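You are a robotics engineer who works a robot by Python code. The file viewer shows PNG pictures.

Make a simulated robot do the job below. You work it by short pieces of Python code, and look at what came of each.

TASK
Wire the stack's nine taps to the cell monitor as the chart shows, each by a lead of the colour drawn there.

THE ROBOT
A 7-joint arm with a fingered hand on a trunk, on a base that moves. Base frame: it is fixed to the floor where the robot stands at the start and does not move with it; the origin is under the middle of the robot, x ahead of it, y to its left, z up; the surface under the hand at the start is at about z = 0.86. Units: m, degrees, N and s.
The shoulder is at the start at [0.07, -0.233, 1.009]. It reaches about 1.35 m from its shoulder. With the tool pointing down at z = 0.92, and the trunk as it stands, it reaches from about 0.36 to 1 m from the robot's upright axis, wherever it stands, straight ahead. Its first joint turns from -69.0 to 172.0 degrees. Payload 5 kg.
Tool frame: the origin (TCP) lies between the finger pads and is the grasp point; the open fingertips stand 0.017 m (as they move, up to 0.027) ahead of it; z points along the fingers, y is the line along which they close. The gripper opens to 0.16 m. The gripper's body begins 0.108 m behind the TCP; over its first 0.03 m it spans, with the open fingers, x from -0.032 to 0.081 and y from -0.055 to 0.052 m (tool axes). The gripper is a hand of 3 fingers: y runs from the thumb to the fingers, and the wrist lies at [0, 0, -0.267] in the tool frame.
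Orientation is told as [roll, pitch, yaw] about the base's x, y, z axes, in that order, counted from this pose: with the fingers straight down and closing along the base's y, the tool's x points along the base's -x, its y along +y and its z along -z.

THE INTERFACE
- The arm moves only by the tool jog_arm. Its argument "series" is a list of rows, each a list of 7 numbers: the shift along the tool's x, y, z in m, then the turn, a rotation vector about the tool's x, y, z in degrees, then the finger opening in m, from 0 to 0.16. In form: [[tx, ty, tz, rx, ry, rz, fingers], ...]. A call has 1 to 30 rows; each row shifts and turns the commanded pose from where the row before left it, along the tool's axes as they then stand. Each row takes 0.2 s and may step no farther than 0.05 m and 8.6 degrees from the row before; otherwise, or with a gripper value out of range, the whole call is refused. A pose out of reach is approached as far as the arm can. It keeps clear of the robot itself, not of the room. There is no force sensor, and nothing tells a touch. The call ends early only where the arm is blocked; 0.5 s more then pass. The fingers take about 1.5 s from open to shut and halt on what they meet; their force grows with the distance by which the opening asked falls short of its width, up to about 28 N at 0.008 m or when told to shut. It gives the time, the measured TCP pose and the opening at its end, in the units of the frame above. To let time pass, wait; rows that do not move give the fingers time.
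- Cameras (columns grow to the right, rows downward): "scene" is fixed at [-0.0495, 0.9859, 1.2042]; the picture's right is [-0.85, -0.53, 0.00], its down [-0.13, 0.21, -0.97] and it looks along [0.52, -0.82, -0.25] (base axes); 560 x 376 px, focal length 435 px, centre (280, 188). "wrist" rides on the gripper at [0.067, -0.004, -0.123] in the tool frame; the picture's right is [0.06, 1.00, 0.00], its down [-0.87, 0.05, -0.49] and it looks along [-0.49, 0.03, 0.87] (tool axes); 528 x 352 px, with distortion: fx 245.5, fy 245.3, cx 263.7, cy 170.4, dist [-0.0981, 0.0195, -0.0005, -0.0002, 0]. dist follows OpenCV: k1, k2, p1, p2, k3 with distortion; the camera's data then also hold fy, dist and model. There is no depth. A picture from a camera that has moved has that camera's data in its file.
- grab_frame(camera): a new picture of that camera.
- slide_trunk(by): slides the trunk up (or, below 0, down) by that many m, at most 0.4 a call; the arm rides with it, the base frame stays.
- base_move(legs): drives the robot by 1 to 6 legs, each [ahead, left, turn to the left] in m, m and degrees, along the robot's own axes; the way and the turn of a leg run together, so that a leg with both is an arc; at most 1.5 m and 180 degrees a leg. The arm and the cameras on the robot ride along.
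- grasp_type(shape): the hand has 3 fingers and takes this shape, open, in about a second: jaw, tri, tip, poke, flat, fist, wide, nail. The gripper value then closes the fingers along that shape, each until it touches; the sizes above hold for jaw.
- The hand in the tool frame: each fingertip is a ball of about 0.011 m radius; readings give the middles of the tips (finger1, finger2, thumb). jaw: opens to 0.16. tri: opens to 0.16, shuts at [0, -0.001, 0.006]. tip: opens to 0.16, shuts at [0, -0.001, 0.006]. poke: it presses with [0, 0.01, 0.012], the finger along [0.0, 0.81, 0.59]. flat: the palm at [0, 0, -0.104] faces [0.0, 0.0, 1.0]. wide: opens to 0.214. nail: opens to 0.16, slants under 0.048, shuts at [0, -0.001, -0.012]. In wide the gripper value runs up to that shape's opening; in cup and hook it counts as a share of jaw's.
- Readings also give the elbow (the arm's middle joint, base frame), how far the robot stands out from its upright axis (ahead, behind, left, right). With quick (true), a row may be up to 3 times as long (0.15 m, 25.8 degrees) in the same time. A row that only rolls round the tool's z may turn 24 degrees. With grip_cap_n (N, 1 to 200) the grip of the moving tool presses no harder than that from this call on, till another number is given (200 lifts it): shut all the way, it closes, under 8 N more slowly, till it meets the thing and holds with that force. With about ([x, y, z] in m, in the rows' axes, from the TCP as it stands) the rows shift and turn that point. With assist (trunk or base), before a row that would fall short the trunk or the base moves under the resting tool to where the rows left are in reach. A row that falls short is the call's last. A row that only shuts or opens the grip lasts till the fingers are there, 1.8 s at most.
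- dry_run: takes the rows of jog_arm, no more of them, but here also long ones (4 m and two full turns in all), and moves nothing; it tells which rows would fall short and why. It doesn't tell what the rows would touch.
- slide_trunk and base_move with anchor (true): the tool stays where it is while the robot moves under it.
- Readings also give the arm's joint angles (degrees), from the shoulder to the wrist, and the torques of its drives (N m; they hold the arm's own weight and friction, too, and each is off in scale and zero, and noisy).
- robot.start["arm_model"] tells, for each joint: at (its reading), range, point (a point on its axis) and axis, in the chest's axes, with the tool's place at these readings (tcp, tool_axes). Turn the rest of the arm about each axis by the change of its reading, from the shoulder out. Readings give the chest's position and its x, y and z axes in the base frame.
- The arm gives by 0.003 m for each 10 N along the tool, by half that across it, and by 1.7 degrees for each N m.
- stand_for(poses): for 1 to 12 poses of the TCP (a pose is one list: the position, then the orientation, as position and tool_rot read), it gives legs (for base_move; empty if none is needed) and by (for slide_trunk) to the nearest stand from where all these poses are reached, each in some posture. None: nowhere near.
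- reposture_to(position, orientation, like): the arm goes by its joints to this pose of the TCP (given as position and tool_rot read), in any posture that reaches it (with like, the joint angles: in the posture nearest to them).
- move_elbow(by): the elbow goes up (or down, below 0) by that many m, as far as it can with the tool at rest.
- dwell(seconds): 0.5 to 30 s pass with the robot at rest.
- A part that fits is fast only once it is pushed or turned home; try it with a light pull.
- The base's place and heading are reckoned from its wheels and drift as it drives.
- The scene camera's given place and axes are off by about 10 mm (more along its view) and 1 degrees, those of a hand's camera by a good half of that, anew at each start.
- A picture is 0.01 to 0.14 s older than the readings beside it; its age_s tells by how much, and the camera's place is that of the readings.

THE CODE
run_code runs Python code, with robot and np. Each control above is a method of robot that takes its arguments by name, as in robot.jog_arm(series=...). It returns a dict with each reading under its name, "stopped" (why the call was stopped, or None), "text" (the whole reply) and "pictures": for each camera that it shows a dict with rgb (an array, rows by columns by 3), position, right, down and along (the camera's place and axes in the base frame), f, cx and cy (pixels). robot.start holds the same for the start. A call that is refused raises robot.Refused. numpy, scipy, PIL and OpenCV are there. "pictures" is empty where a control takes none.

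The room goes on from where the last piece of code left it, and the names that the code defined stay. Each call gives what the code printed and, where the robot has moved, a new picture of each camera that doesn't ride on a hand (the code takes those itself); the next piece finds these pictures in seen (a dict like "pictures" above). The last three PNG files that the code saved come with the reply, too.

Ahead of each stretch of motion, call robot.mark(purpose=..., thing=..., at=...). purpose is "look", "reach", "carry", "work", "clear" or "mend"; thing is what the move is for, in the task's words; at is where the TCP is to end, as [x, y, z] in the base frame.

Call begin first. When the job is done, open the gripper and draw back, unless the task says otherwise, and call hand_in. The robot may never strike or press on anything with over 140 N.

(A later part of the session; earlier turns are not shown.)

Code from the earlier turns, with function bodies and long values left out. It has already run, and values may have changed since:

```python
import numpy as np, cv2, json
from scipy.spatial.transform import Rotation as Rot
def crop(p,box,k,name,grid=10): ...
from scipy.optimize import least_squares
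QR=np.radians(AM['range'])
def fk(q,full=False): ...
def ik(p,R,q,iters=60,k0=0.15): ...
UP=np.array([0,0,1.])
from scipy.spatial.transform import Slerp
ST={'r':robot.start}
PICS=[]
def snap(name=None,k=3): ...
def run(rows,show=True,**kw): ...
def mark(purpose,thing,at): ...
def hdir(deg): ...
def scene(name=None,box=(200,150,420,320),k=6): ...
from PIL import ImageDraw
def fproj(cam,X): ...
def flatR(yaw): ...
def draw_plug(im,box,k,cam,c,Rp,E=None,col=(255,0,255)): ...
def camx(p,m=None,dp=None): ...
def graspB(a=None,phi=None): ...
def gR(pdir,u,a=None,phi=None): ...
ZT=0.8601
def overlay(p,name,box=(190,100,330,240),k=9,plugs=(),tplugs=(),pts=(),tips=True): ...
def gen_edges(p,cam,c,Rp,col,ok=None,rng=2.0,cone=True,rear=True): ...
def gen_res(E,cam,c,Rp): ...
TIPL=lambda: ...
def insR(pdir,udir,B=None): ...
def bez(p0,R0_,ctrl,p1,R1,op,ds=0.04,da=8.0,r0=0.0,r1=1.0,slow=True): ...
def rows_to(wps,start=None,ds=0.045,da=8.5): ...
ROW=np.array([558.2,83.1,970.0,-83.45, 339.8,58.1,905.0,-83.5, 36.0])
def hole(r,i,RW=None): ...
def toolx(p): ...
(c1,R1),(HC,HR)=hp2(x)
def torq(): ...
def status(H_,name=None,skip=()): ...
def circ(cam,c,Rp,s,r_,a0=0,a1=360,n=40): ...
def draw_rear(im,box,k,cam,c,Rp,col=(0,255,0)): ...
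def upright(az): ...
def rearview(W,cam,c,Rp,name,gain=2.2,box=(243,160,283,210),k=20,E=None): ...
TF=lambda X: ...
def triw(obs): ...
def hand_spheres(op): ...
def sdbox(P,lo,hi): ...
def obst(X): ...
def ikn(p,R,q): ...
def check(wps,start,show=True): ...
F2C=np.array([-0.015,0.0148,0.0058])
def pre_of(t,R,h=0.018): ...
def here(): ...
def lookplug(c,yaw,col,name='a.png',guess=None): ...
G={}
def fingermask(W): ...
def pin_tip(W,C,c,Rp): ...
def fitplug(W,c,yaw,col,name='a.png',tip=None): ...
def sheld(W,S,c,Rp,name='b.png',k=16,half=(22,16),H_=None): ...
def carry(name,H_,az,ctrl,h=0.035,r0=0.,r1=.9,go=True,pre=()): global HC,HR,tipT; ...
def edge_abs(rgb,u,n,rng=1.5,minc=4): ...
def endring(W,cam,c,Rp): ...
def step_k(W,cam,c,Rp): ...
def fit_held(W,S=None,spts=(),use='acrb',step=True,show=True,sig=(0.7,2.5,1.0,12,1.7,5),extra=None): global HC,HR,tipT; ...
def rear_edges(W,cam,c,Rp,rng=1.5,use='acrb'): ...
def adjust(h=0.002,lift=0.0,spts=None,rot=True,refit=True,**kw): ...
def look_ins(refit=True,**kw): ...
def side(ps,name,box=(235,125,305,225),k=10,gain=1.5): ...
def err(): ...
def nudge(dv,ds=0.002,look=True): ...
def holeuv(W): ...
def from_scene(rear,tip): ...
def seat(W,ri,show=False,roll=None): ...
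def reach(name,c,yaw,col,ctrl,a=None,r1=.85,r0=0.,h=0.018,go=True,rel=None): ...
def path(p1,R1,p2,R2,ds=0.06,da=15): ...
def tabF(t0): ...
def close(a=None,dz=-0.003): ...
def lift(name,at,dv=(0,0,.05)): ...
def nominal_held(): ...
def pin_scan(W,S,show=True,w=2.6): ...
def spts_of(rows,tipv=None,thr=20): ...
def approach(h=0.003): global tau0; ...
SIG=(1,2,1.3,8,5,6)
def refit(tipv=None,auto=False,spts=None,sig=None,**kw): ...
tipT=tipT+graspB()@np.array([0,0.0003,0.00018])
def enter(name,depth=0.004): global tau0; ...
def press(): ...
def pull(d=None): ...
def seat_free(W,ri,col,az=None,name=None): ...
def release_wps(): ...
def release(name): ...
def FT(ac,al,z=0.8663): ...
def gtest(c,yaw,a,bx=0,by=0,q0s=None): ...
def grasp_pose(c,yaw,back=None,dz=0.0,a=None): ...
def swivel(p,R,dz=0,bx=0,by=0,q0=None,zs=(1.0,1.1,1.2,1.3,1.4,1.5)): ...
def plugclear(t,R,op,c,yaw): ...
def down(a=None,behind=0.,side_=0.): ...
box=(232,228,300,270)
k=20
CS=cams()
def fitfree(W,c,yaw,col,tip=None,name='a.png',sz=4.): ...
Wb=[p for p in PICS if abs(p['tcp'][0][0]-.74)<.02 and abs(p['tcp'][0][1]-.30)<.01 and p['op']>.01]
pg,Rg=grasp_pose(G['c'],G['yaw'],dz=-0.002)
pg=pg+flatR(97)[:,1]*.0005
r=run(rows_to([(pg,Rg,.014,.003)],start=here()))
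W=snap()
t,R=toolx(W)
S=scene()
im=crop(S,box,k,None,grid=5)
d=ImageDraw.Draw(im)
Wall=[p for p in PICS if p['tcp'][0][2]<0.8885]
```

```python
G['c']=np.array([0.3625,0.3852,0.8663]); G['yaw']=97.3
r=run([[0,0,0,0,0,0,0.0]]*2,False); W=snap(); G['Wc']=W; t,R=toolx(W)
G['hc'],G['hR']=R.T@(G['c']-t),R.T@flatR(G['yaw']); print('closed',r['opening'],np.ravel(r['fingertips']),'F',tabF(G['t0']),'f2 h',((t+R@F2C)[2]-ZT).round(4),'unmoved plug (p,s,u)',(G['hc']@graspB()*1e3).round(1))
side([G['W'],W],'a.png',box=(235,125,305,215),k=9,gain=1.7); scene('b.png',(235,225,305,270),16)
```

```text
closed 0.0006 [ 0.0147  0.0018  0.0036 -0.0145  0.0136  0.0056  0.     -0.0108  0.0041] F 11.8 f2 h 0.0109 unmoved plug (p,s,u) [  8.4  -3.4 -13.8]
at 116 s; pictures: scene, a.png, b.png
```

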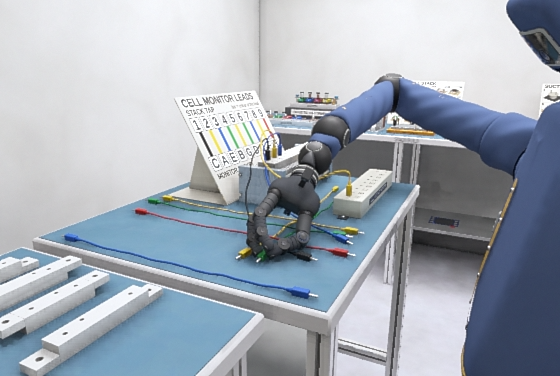

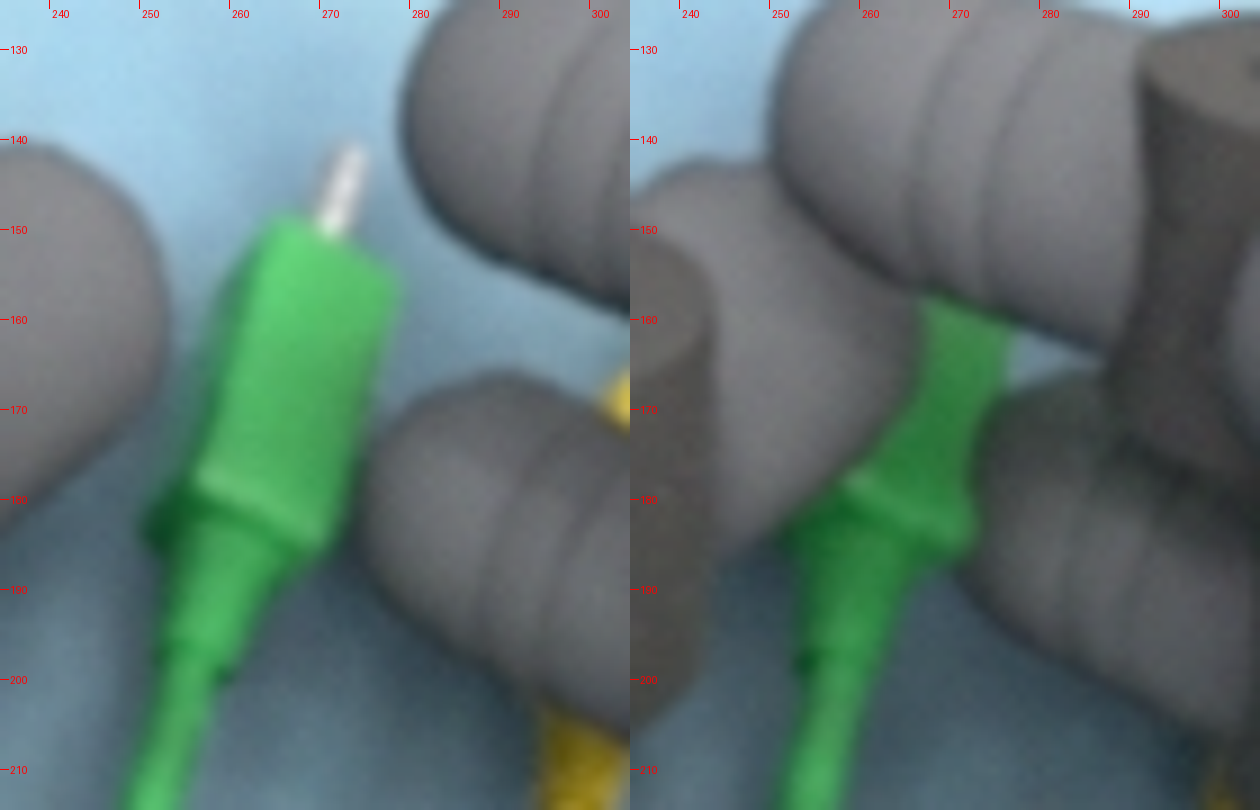

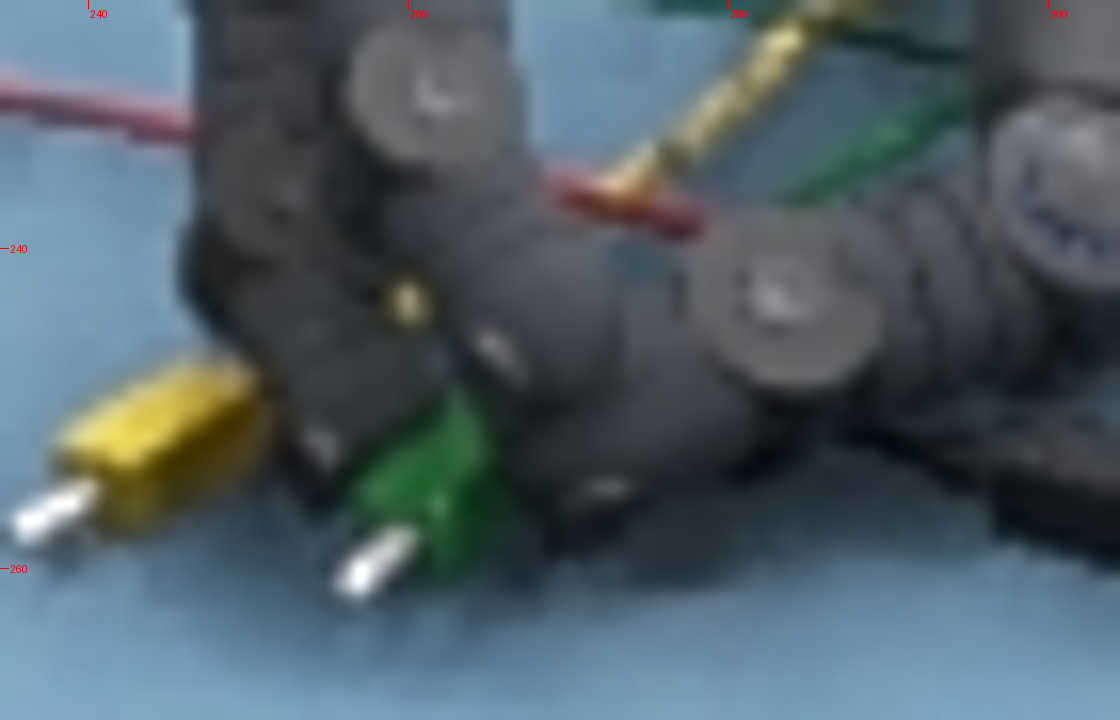

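```python
G['ri']=(1,1); G['shift']=np.array([0.0005,0,0.0018])
lift('green lead, left plug',hole(1,1)+[0,0,.03],dv=(0,-.005,.05)); print(ST['r']['joint angles'],ST['r']['elbow'])
```

```text
lifted 0.0001 [ 0.0151  0.0013  0.0035 -0.0148  0.014   0.0066  0.0004 -0.0102  0.0043]
scene tip [255.29 234.28] root [259.53 231.58]
[109.6, 34.7, -100.6, 131.1, -17.5, 7.0, 163.6] [0.3759, -0.3663, 1.1658]
at 118 s; pictures: scene, b.png, c.png
```

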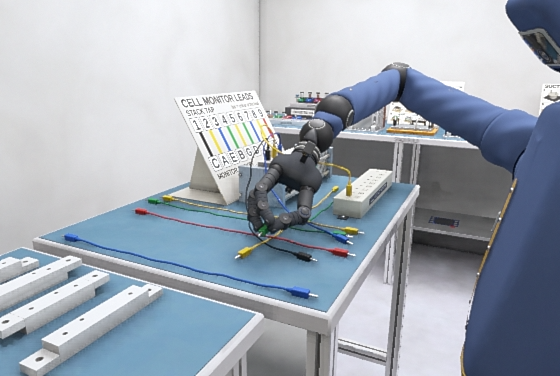

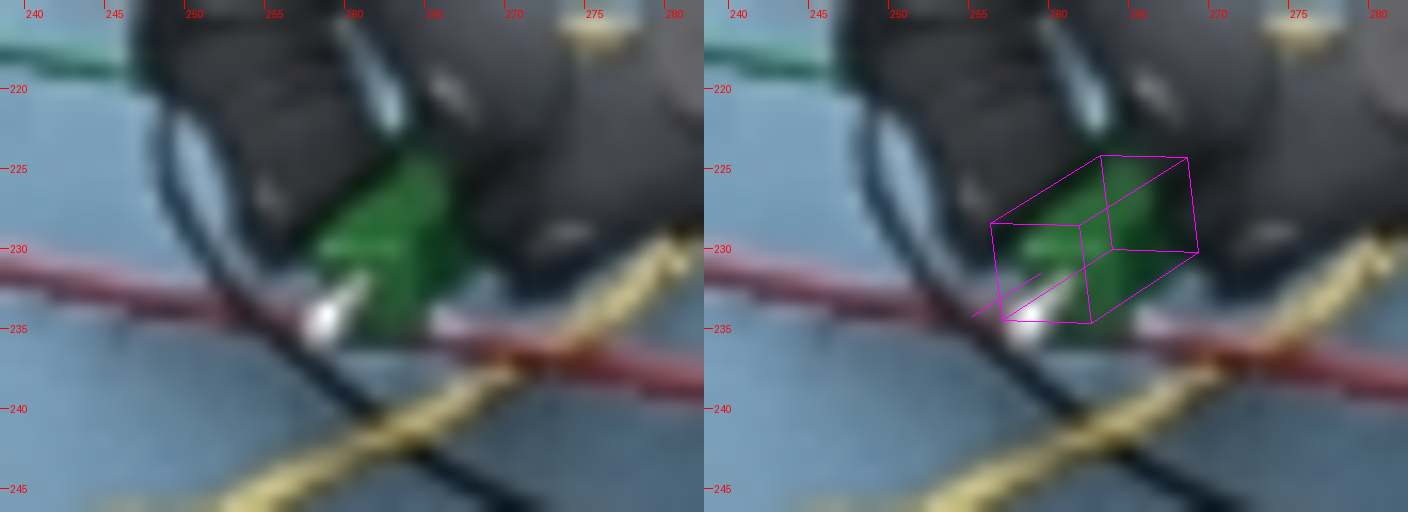

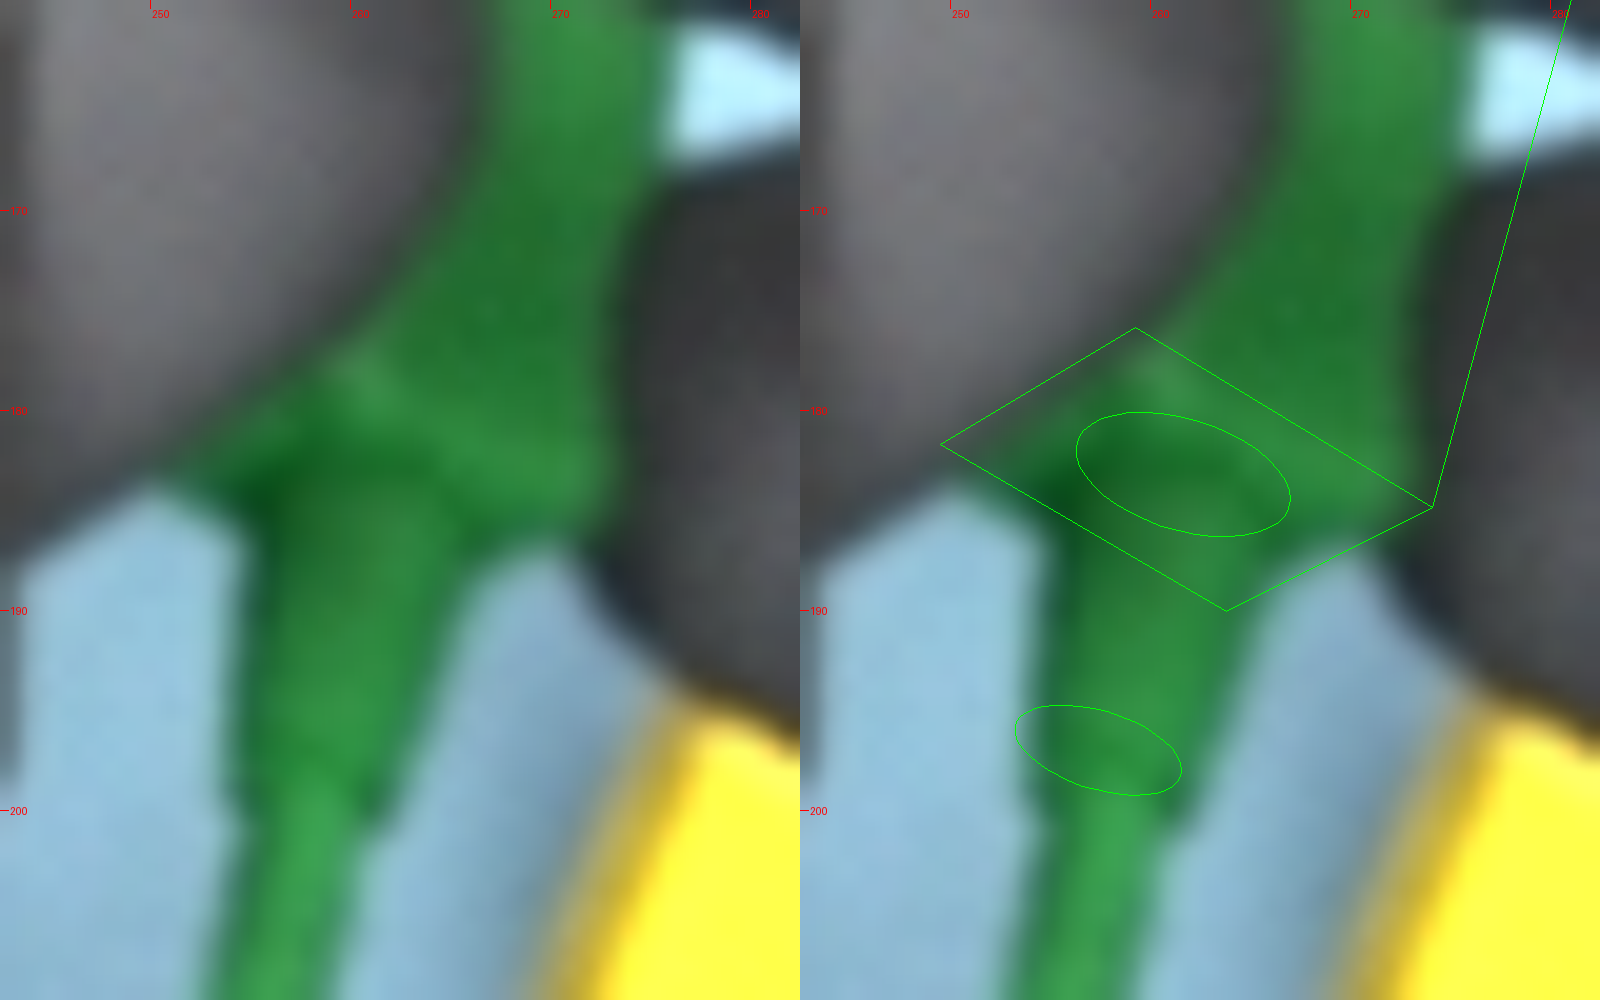

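```python
fit_held(G['Wl'],spts=[(.0295,(258.3,235.2),np.array([1.,1.])),(.0135,(261.3,233.0),np.array([1.,1.]))],sig=SIG,step=False,show=False)
def bezR(p0,ctrl,p1,Rf,op,ds=0.04,da=8.0):
    from math import comb
    P=np.array([p0,*ctrl,p1],float); n=len(P)-1; s=np.linspace(0,1,300); C=sum(comb(n,i)*(s**i*(1-s)**(n-i))[:,None]*P[i] for i in range(n+1))
    L=np.r_[0,np.cumsum(np.linalg.norm(np.diff(C,axis=0),axis=1))]; w=L/L[-1]; Rs=Rot.from_matrix([Rf(x) for x in w]); dA=np.degrees((Rs[:-1].inv()*Rs[1:]).magnitude())
    cost=np.r_[0,np.cumsum(np.maximum(np.diff(L)/ds,dA/da))]; m=int(np.ceil(cost[-1]+1)); st=np.ones(m); st[0]=st[-1]=.5; g=np.cumsum(st)/st.sum()*cost[-1]
    return [(np.array([np.interp(c,cost,C[:,k]) for k in range(3)]),Rf(float(np.interp(c,cost,w))),op,0.0499) for c in g]
def yawpitch(y,pt):
    p=hdir(y)*np.cos(np.radians(pt))-UP*np.sin(np.radians(pt)); u=hdir(y)*np.sin(np.radians(pt))+UP*np.cos(np.radians(pt)); return gR(p,u)
def turnF(R0_,R1,y0,p0,y1,p1,wy=(0,1),wp=(0,1),wc=(0,1)):
    """orientation path by heading and pitch of the plug, ending exactly on R0_ and R1"""
    A=Rot.from_matrix(yawpitch(y0,p0).T@R0_); B=Rot.from_matrix(yawpitch(y1,p1).T@R1); sl=Slerp([0,1],Rot.concatenate([A,B])); f=lambda w,r:float(np.clip((w-r[0])/(r[1]-r[0]),0,1))
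    return lambda w:yawpitch(y0+(y1-y0)*f(w,wy),p0+(p1-p0)*f(w,wp))@sl(f(w,wc)).as_matrix()
t,R=here(); az=ROW[7]; Ri=insR(HR[:,0],hdir(az)); apex=np.array([.44,-.11,1.46])
w1=bezR(t,[t+[0,-.03,.17],apex+[0,.03,-.25]],apex,turnF(R,Ri,97,0,az+360,90,wy=(.05,.95),wp=(.15,.95)),0.0)
check(w1,(t,R)); print(len(w1)); print(robot.dry_run(series=rows_to(w1,start=(t,R))[:30])['text'])
q=np.radians(ST['r']['joint angles'])
for wp in w1[::1]:
    q,e,P=ikn(wp[0],wp[1],q); print(wp[0].round(2),np.degrees(q).round(),'el',P[3].round(2),round(e,4))
```

```text
x [-0.9  0.6  0.1 -2.7  2.3  3.7] n [11 14  4  8] k None rms 0.6 tip psu [ 37.5  -3.  -12.4] +- [0.8 1.1 1.7]
{'stack': (0.106, 'j6'), 'mon': (0.129, 'j6'), 'chart': (0.204, 'j6'), 'table': (0.077, 'thP')} ik 0.1517 [ 170.   33. -147.   76.   22.  107.   16.]
28
would fall short: row 14, 15, 19, 20, 21, 22, 23, 24, 25, 26, 27, 28 (row 14: joint 3 at its end (1 is at the shoulder); short by 0.011 m and 3.0 degrees; another posture of the arm reaches the last pose; with assist the robot looks for a place from which the rows are in reach)
fingertips at the last pose, as now bent (base frame): [[0.447, -0.121, 1.449], [0.421, -0.104, 1.457], [0.449, -0.104, 1.457]]
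[0.36 0.37 0.95] [109.  36. -98. 131. -20.   9. 164.] el [ 0.37 -0.37  1.16] 0.0
[0.36 0.35 0.98] [109.  37. -94. 129. -21.  17. 163.] el [ 0.36 -0.39  1.16] 0.0
[0.37 0.33 1.  ] [108.  38. -92. 124. -23.  29. 158.] el [ 0.36 -0.39  1.15] 0.0
[0.37 0.31 1.02] [108.  38. -90. 120. -25.  40. 154.] el [ 0.36 -0.39  1.15] 0.0
[0.37 0.29 1.04] [111.  36. -89. 116. -31.  49. 148.] el [ 0.36 -0.38  1.18] 0.0
[0.37 0.27 1.06] [115.  35. -90. 112. -37.  58. 140.] el [ 0.36 -0.36  1.21] 0.0
[0.38 0.25 1.08] [120.  32. -93. 108. -43.  65. 130.] el [ 0.35 -0.35  1.25] 0.0
[0.38 0.23 1.09] [126.  30. -99. 105. -49.  72. 117.] el [ 0.33 -0.32  1.3 ] 0.0
[0.39 0.21 1.11] [ 134.   26. -107.  102.  -53.   79.  103.] el [ 0.3  -0.29  1.36] 0.0
[0.39 0.19 1.12] [ 143.   21. -118.  100.  -54.   84.   88.] el [ 0.25 -0.25  1.43] 0.0
[0.39 0.17 1.14] [ 152.   15. -128.   99.  -52.   89.   75.] el [ 0.2  -0.2   1.48] 0.0
[0.4  0.15 1.15] [ 159.   10. -138.   99.  -48.   92.   64.] el [ 0.14 -0.15  1.52] 0.0
[0.4  0.13 1.17] [ 165.    6. -145.   99.  -43.   93.   56.] el [ 0.1  -0.11  1.54] 0.0
[0.4  0.11 1.18] [ 169.    3. -147.  100.  -41.   92.   45.] el [ 0.06 -0.08  1.55] 0.0264
[0.41 0.09 1.2 ] [ 170.    1. -147.  100.  -45.   91.   31.] el [ 0.05 -0.07  1.56] 0.0525
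[0.41 0.07 1.21] [ 170.    1. -147.   99.  -56.   88.   14.] el [ 0.05 -0.07  1.56] 0.0574
[0.42 0.04 1.23] [ 170.    4. -147.   98.  -68.   84.   -2.] el [ 0.05 -0.1   1.56] 0.0378
[0.42 0.03 1.25] [ 170.    8. -146.   97.  -75.   80.  -14.] el [ 0.05 -0.14  1.55] 0.0286
[0.42 0.01 1.26] [ 170.   13. -143.   96.  -80.   77.  -23.] el [ 0.04 -0.18  1.55] 0.0264
[ 0.43 -0.01  1.28] [ 170.   17. -141.   95.  -84.   74.  -32.] el [ 0.04 -0.22  1.54] 0.0227
[ 0.43 -0.03  1.3 ] [ 170.   20. -141.   93.  -84.   74.  -41.] el [ 0.04 -0.24  1.53] 0.0283
[ 0.43 -0.05  1.32] [ 170.   21. -143.   91.  -84.   76.  -51.] el [ 0.04 -0.26  1.53] 0.039
[ 0.43 -0.06  1.34] [ 170.   20. -147.   88.  -84.   81.  -62.] el [ 0.04 -0.25  1.53] 0.052
[ 0.44 -0.08  1.36] [ 170.   16. -147.   86.  -79.   90.  -72.] el [ 0.04 -0.22  1.54] 0.1047
[ 0.44 -0.09  1.39] [ 170.   19. -147.   87.  -53.   96.  -57.] el [ 0.04 -0.24  1.53] 0.1517
[ 0.44 -0.1   1.41] [ 170.   23. -147.   85.  -30.   99.  -40.] el [ 0.04 -0.28  1.52] 0.1461
[ 0.44 -0.11  1.44] [ 170.   28. -147.   81.   -6.  103.  -17.] el [ 0.04 -0.32  1.5 ] 0.1061
[ 0.44 -0.11  1.46] [ 170.   31. -147.   77.   14.  106.    6.] el [ 0.03 -0.35  1.49] 0.0532
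at 118 s; pictures: scene
```

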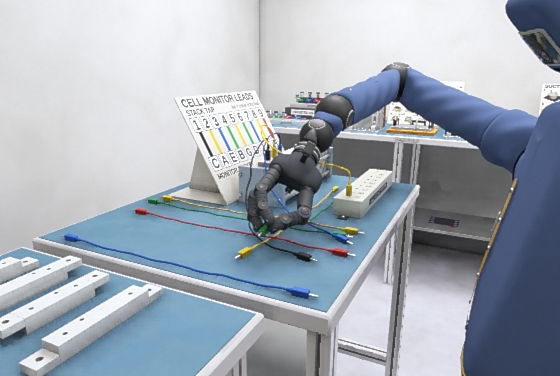

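```python
def margin(p,R,dz=0,bx=0,by=0,seeds=None):
    r=ST['r']; Cc=np.array(r['chest position'])+[bx,by,dz]; best=None
    for q7 in (-120,0,120):
        q,e=ik(p-Cc,R,np.radians([115,25,-105,115,-45,0,q7]),80); m=np.degrees(np.minimum(q-QR[:,0],QR[:,1]-q)).min()-e*1000
        if best is None or m>best[0]: best=(round(m),np.degrees(q).round().astype(int).tolist(),round((fk(q,True)[2][3]+Cc)[2],2))
    return best
def ins_pose(r,i,az): Ri=insR(HR[:,0],hdir(az)); return hole(r,i)-[0,0,.016]-Ri@tipT,Ri
KP={'B':ins_pose(1,1,-83.5),'J':ins_pose(1,8,-83.5),'4':ins_pose(0,3,-118),'9':ins_pose(0,8,-118),'Kn':grasp_pose([.3,.344],179),'B1n':grasp_pose([.276,.232],168),'Y1n':grasp_pose([.279,.178],184),'G1f':grasp_pose([.79,.264],5),'Y3l':grasp_pose([.394,.39],95),'lay':grasp_pose([.5,.37],65),'ap1':(np.array([.44,-.11,1.46]),Ri),'ap2':(np.array([.5,.35,1.46]),Ri)}
for dz in (0,.2,.3,.4):
    print('dz',dz)
    for k_,v in KP.items(): print('  ',k_,margin(*v,dz))
```

```text
dz 0
   B (10, [121, 60, -93, 134, -66, 39, -34], np.float64(1.17))
   J (-21, [144, 75, -122, 119, -84, 46, -75], np.float64(1.14))
   4 (15, [126, 54, -102, 112, -69, 30, -20], np.float64(1.22))
   9 (7, [131, 62, -110, 101, -77, 35, -42], np.float64(1.19))
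   Kn (29, [112, 6, -109, 98, -55, 81, 80], np.float64(1.21))
   B1n (27, [104, 25, -99, 113, -57, 71, 92], np.float64(1.14))
   Y1n (22, [121, 14, -120, 110, -62, 83, 61], np.float64(1.28))
   G1f (24, [50, 6, -41, 107, -9, -91, 111], np.float64(0.67))
   Y3l (16, [75, 31, -65, 128, -49, 1, 152], np.float64(0.89))
   lay (3, [72, 29, -61, 129, -58, -28, 169], np.float64(0.87))
   ap1 (-17, [156, 41, -125, 73, 48, 115, 56], np.float64(1.41))
   ap2 (13, [157, 4, -124, 61, -19, 92, -2], np.float64(1.52))
dz 0.2
   B (7, [99, 61, -95, 137, -63, 17, -42], np.float64(1.25))
   J (6, [102, 81, -98, 122, -78, 28, -78], np.float64(1.23))
   4 (21, [105, 58, -97, 117, -63, 13, -24], np.float64(1.29))
   9 (15, [106, 68, -99, 107, -69, 21, -44], np.float64(1.27))
   Kn (24, [98, 1, -116, 93, -60, 69, 68], np.float64(1.27))
   B1n (24, [92, 21, -108, 108, -60, 58, 78], np.float64(1.22))
   Y1n (19, [103, 12, -122, 105, -65, 67, 55], np.float64(1.31))
   G1f (38, [46, 15, -63, 102, 23, -77, 101], np.float64(0.84))
   Y3l (21, [58, 33, -72, 123, -43, -5, 131], np.float64(0.96))
   lay (19, [48, 30, -62, 125, -42, -34, 139], np.float64(0.89))
   ap1 (3, [167, 37, -141, 94, -81, 79, -79], np.float64(1.66))
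   ap2 (24, [142, 13, -102, 82, -60, 63, -29], np.float64(1.64))
dz 0.3
   B (10, [85, 61, -94, 134, -62, 7, -49], np.float64(1.28))
   J (13, [86, 81, -93, 120, -71, 21, -81], np.float64(1.3))
   4 (23, [93, 58, -94, 117, -61, 6, -28], np.float64(1.32))
   9 (20, [93, 69, -94, 107, -64, 15, -47], np.float64(1.32))
   Kn (22, [91, -1, -120, 87, -62, 65, 61], np.float64(1.3))
   B1n (22, [86, 19, -112, 102, -62, 53, 70], np.float64(1.26))
   Y1n (17, [95, 10, -125, 99, -67, 61, 51], np.float64(1.33))
   G1f (38, [41, 15, -66, 97, 30, -68, 98], np.float64(0.91))
   Y3l (27, [48, 32, -71, 117, -42, -6, 118], np.float64(0.99))
   lay (24, [40, 31, -66, 120, -30, -32, 124], np.float64(0.94))
   ap1 (2, [154, 50, -122, 104, -82, 64, -67], np.float64(1.65))
   ap2 (25, [133, 17, -97, 92, -59, 52, -25], np.float64(1.68))
dz 0.4
   B (15, [72, 60, -92, 129, -59, -1, -58], np.float64(1.31))
   J (20, [73, 78, -92, 116, -64, 15, -86], np.float64(1.37))
   4 (27, [81, 58, -91, 114, -57, -1, -34], np.float64(1.36))
   9 (25, [81, 68, -91, 104, -59, 10, -51], np.float64(1.37))
   Kn (18, [84, -5, -124, 78, -64, 62, 54], np.float64(1.33))
   B1n (21, [79, 16, -115, 94, -63, 50, 62], np.float64(1.29))
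   Y1n (15, [86, 7, -127, 91, -69, 56, 45], np.float64(1.35))
   G1f (37, [36, 14, -67, 90, 32, -59, 97], np.float64(0.97))
   Y3l (34, [41, 31, -73, 110, -39, -4, 108], np.float64(1.04))
   lay (32, [35, 31, -70, 112, -21, -27, 113], np.float64(1.01))
   ap1 (5, [143, 58, -113, 112, -79, 54, -61], np.float64(1.66))
   ap2 (26, [126, 19, -95, 99, -58, 42, -23], np.float64(1.73))
at 118 s; pictures: none, as the robot has not moved
```

```python
t,R=here(); over=np.array([.44,-.09,1.11])
def trace(wps,dz=0,q=None):
    q=np.radians(ST['r']['joint angles']) if q is None else q
    for wp in wps:
        q,e,P=ikn(wp[0]-[0,0,dz],wp[1],q); print(wp[0].round(2),np.degrees(q).round(),'el',(P[3]+[0,0,dz]).round(2),round(e,4))
    return q
w1=bezR(t,[t+[0,-.02,.17],over+[0,.16,.01]],over,turnF(R,Ri,97,0,az+360,90,wy=(.1,1),wp=(.1,.8)),0.0)
check(w1,(t,R)); print(len(w1)); print(robot.dry_run(series=rows_to(w1,start=(t,R))[:30])['text']); q1=trace(w1)
```

```text
{'stack': (0.107, 'j6'), 'mon': (0.13, 'j6'), 'chart': (0.239, 'j6'), 'table': (0.077, 'thP')} ik 0.0 [ 146.   54. -112.  109.  -80.   58.  -60.]
28
every row is in reach
fingertips at the last pose, as now bent (base frame): [[0.448, -0.101, 1.099], [0.421, -0.084, 1.107], [0.449, -0.084, 1.107]]
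[0.36 0.37 0.95] [109.  35. -98. 131. -20.   8. 164.] el [ 0.37 -0.37  1.16] 0.0
[0.36 0.35 0.98] [110.  37. -94. 130. -22.  13. 166.] el [ 0.36 -0.39  1.17] 0.0
[0.37 0.34 1.  ] [112.  36. -92. 126. -27.  23. 163.] el [ 0.36 -0.38  1.18] 0.0
[0.37 0.33 1.01] [113.  35. -90. 122. -32.  33. 158.] el [ 0.36 -0.37  1.2 ] 0.0
[0.37 0.32 1.03] [115.  33. -90. 118. -37.  41. 152.] el [ 0.36 -0.35  1.22] 0.0
[0.37 0.31 1.04] [118.  31. -91. 114. -43.  48. 143.] el [ 0.36 -0.33  1.24] 0.0
[0.38 0.29 1.05] [122.  28. -92. 111. -48.  54. 134.] el [ 0.35 -0.31  1.28] 0.0
[0.38 0.27 1.06] [126.  26. -96. 108. -53.  59. 123.] el [ 0.34 -0.29  1.31] 0.0
[0.39 0.26 1.06] [ 131.   24. -100.  106.  -57.   63.  112.] el [ 0.32 -0.27  1.35] 0.0
[0.39 0.24 1.07] [ 136.   21. -105.  105.  -61.   65.  100.] el [ 0.3  -0.25  1.39] 0.0
[0.39 0.22 1.08] [ 141.   19. -109.  105.  -63.   67.   89.] el [ 0.27 -0.23  1.42] 0.0
[0.4  0.21 1.08] [ 145.   18. -112.  105.  -64.   66.   79.] el [ 0.24 -0.22  1.45] 0.0
[0.4  0.19 1.09] [ 148.   17. -115.  106.  -65.   65.   71.] el [ 0.22 -0.21  1.47] 0.0
[0.4  0.17 1.09] [ 151.   18. -116.  108.  -66.   62.   63.] el [ 0.2  -0.22  1.48] 0.0
[0.41 0.15 1.1 ] [ 152.   20. -116.  110.  -67.   59.   56.] el [ 0.18 -0.23  1.48] 0.0
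[0.41 0.14 1.1 ] [ 153.   22. -115.  112.  -67.   55.   49.] el [ 0.17 -0.26  1.48] 0.0
[0.42 0.12 1.1 ] [ 153.   26. -114.  115.  -67.   51.   43.] el [ 0.16 -0.29  1.47] 0.0
[0.42 0.1  1.1 ] [ 153.   30. -112.  117.  -68.   47.   37.] el [ 0.16 -0.33  1.45] 0.0
[0.42 0.08 1.11] [ 153.   34. -110.  119.  -67.   43.   30.] el [ 0.15 -0.37  1.43] 0.0
[0.42 0.06 1.11] [ 151.   39. -109.  121.  -67.   41.   23.] el [ 0.15 -0.41  1.4 ] 0.0
[0.43 0.05 1.11] [ 149.   45. -107.  123.  -67.   39.   16.] el [ 0.14 -0.45  1.37] 0.0
[0.43 0.03 1.11] [ 147.   50. -104.  123.  -66.   38.    8.] el [ 0.14 -0.48  1.33] 0.0
[0.43 0.01 1.11] [ 145.   53. -103.  122.  -66.   40.   -2.] el [ 0.13 -0.5   1.3 ] 0.0
[ 0.44 -0.01  1.11] [ 144.   55. -103.  119.  -68.   44.  -14.] el [ 0.13 -0.51  1.29] 0.0
[ 0.44 -0.04  1.11] [ 143.   55. -104.  117.  -71.   48.  -26.] el [ 0.13 -0.52  1.28] 0.0
[ 0.44 -0.06  1.11] [ 144.   55. -106.  113.  -75.   52.  -39.] el [ 0.13 -0.52  1.28] 0.0
[ 0.44 -0.08  1.11] [ 145.   54. -110.  110.  -78.   56.  -53.] el [ 0.13 -0.51  1.29] 0.0
[ 0.44 -0.09  1.11] [ 146.   54. -112.  109.  -80.   58.  -60.] el [ 0.13 -0.51  1.3 ] 0.0
at 118 s; pictures: scene
```

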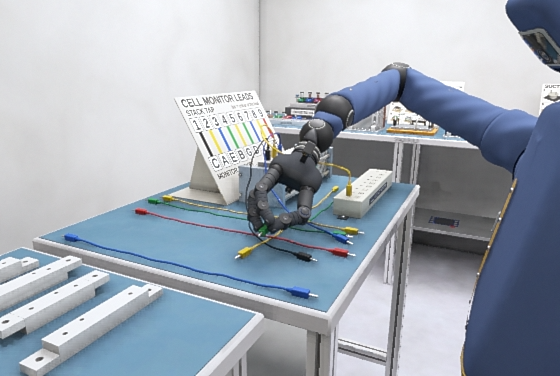

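```python
w1=bezR(t,[t+[0,-.02,.18],over+[0,.16,.02]],over,turnF(R,Ri,97,0,az+360,90,wy=(.06,1),wp=(.08,.8)),0.0)
mark('carry','green lead, out of the gap',over+[0,0,.35]); r=run(rows_to(w1,start=(t,R))); print(np.ravel(r['fingertips'])); W=snap('a.png',2); S=scene('b.png',(220,60,420,280),5)
```

```text
t 123.7 stop None p [0.4393, -0.0903, 1.1068] rot [-10.2, -26.3, 124.9] op 0.0 q [153.6, 52.1, -123.7, 110.4, -70.6, 60.6, -56.5]
[ 0.0143  0.0006  0.0028 -0.0148  0.014   0.0066  0.0003 -0.0086  0.0033]
at 125 s; pictures: scene, a.png, b.png
```

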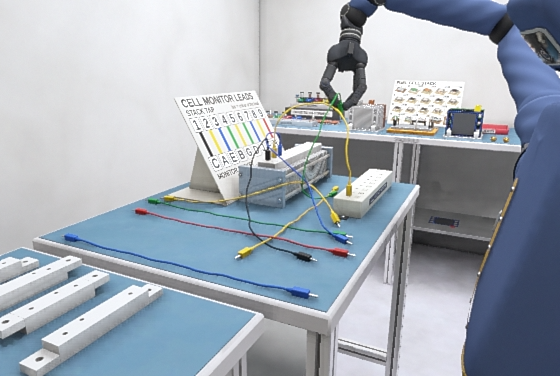

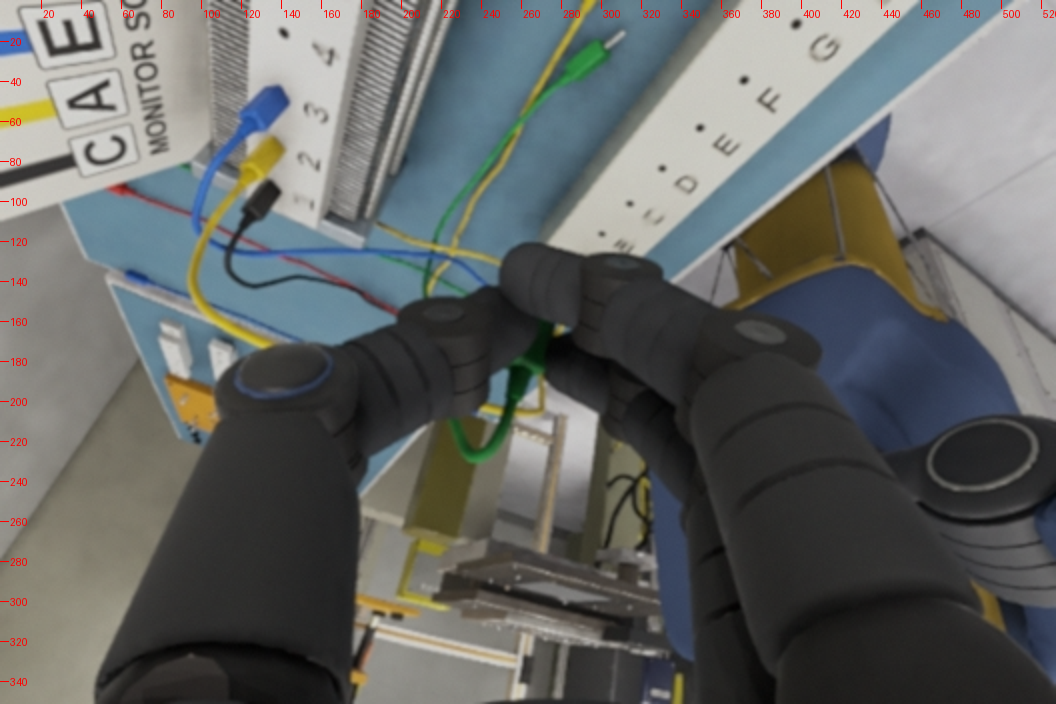

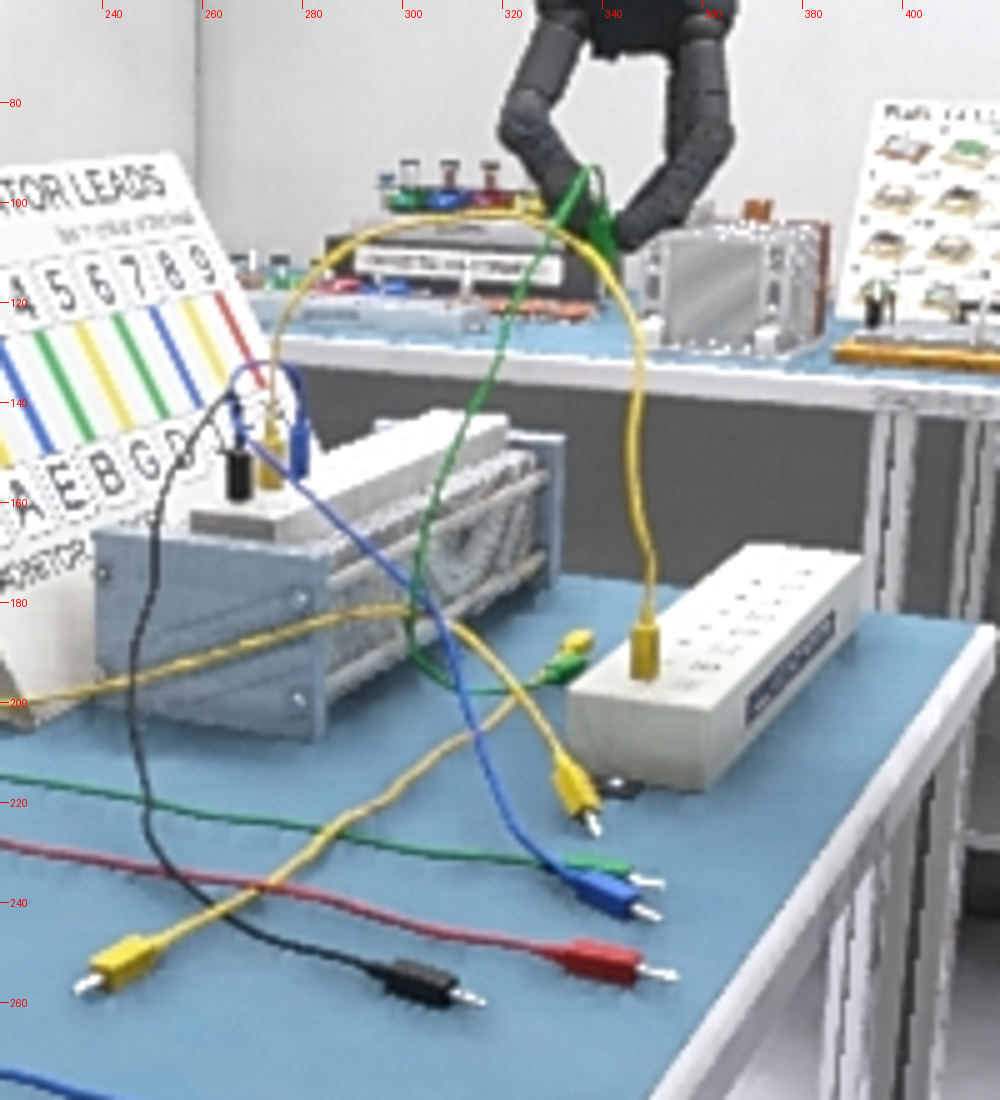

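```python
crop(W,(160,70,300,170),9,'a.png',grid=10); crop(S,(270,150,360,235),13,'b.png',grid=10); crop(S,(125,170,275,270),9,'c.png',grid=10)
```

```text
at 125 s; pictures: a.png, b.png, c.png
```

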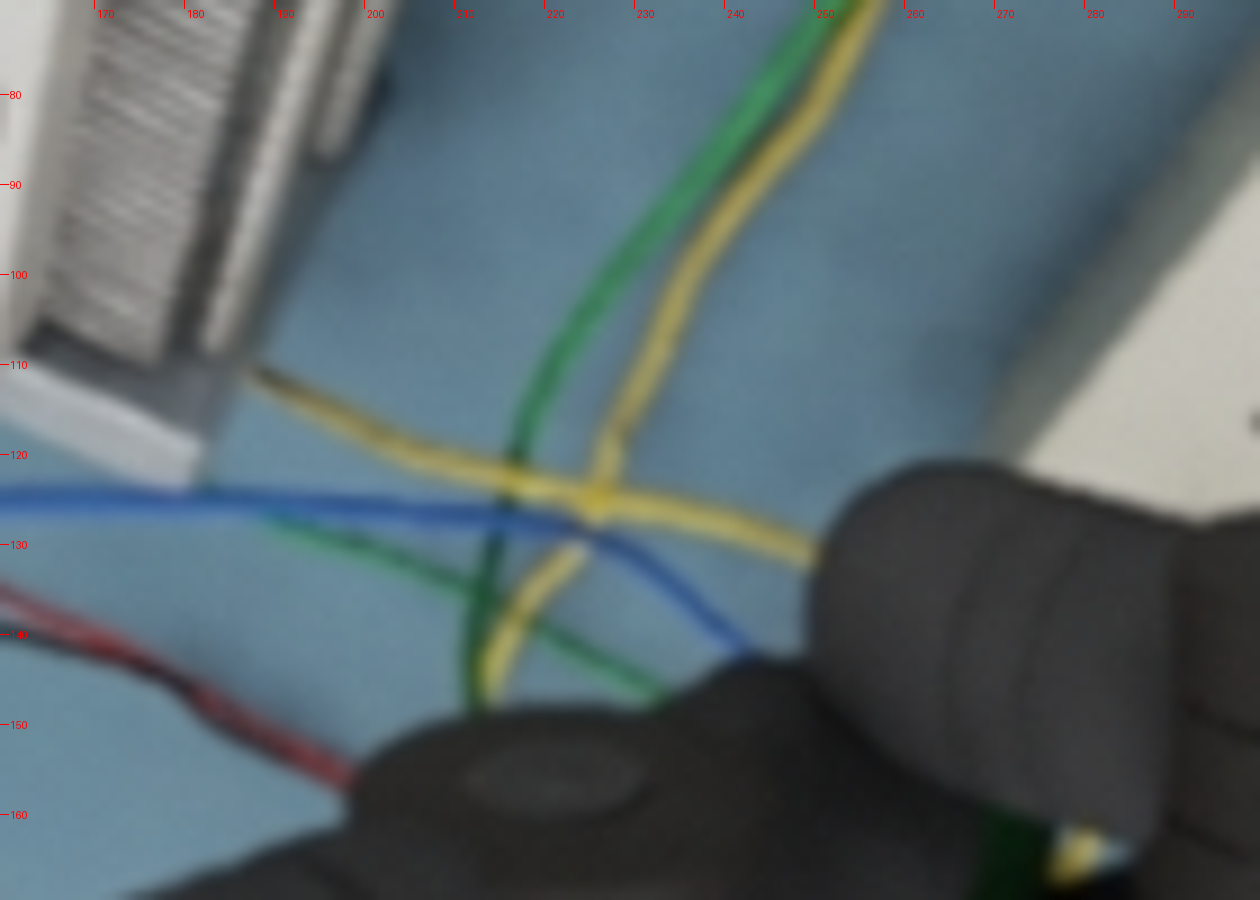

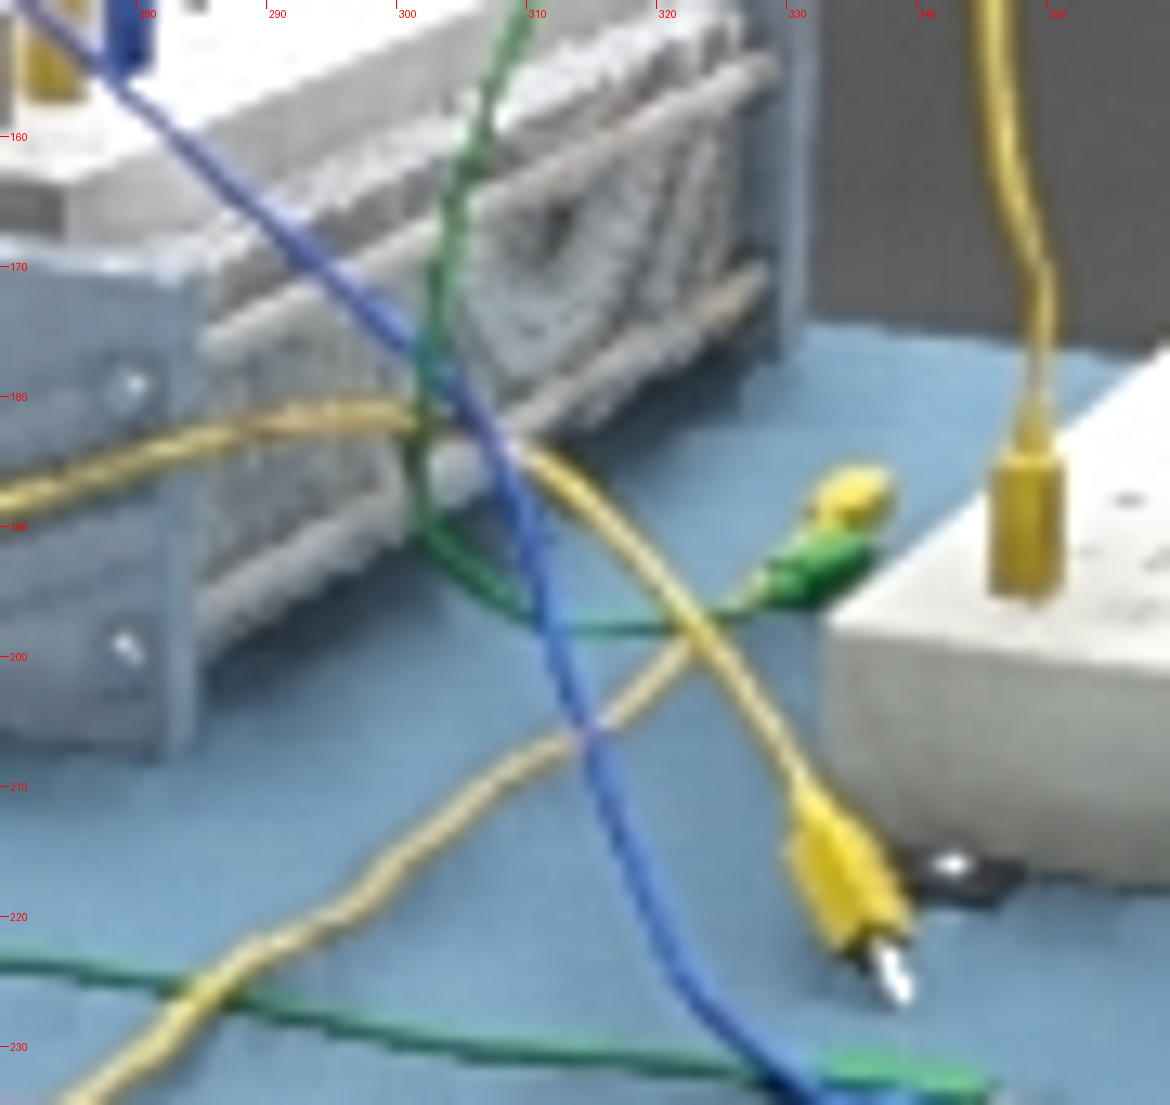

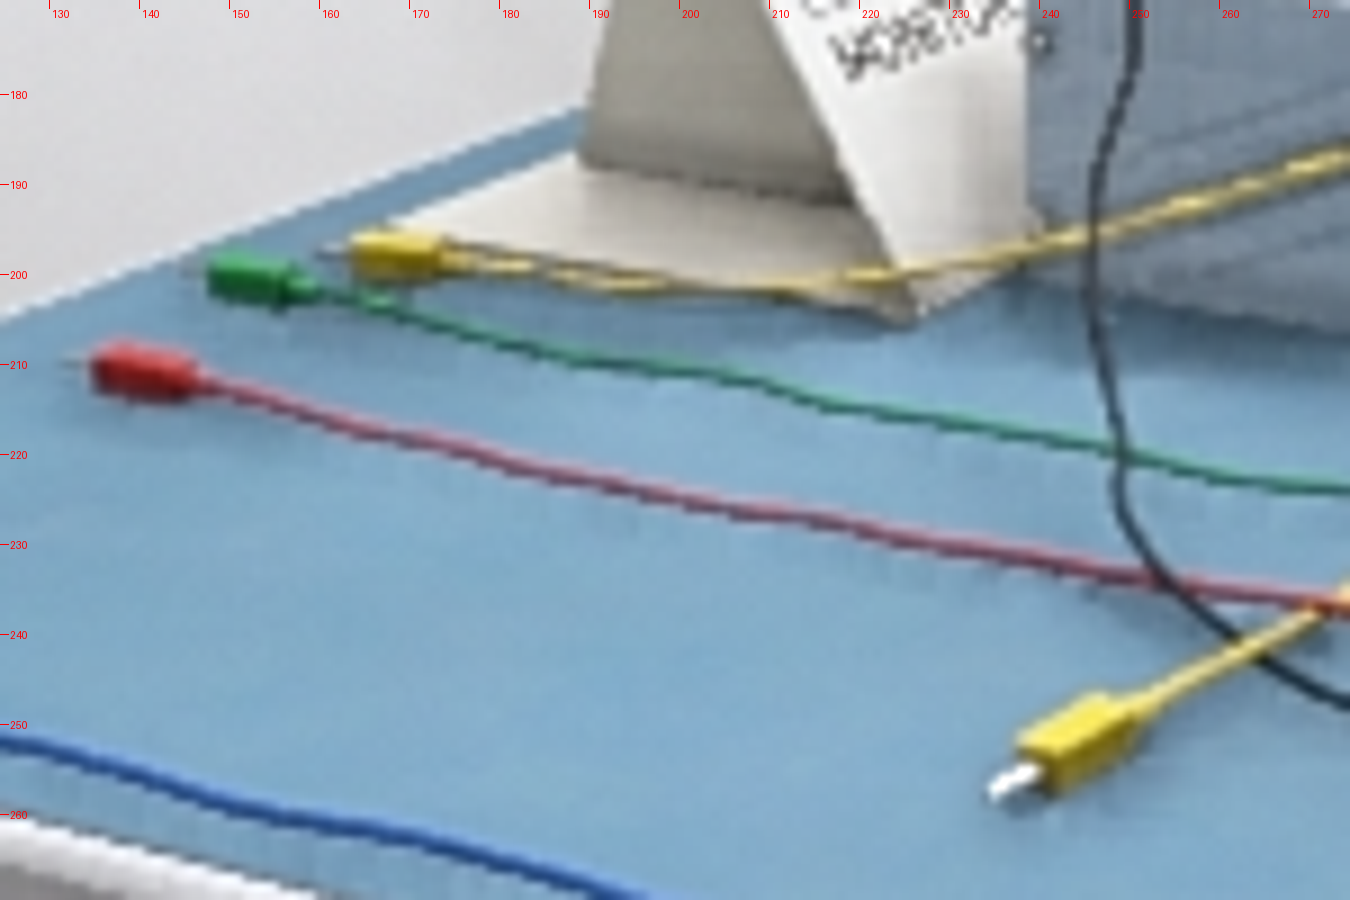

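```python
t,R=here(); p2=np.array([.44,.25,1.13])
w2=bez(t,R,[t+[0,.06,.07],p2+[0,-.12,.04]],p2,R,0.0,ds=.03); check(w2,(t,R)); d=robot.dry_run(series=rows_to(w2,start=(t,R)))['text']; print(len(w2),d)
if 'every row' in d:
    mark('mend','green lead, caught under two cables',p2); r=run(rows_to(w2,start=(t,R))); W=snap('a.png',2); S=scene('b.png',(200,60,400,280),5)
```

```text
{'stack': (0.154, 'f1'), 'mon': (0.195, 'f1'), 'chart': (0.248, 'thP'), 'table': (0.233, 'f1')} ik 0.0 [133.  29. -94. 107. -59.  49. -22.]
13 every row is in reach
fingertips at the last pose, as now bent (base frame): [[0.448, 0.24, 1.122], [0.42, 0.256, 1.13], [0.449, 0.256, 1.13]]
t 128.1 stop None p [0.44, 0.248, 1.1299] rot [-9.9, -26.1, 124.6] op 0.0 q [138.2, 29.1, -100.4, 107.7, -52.4, 50.9, -19.0]
at 129 s; pictures: scene, a.png, b.png
```

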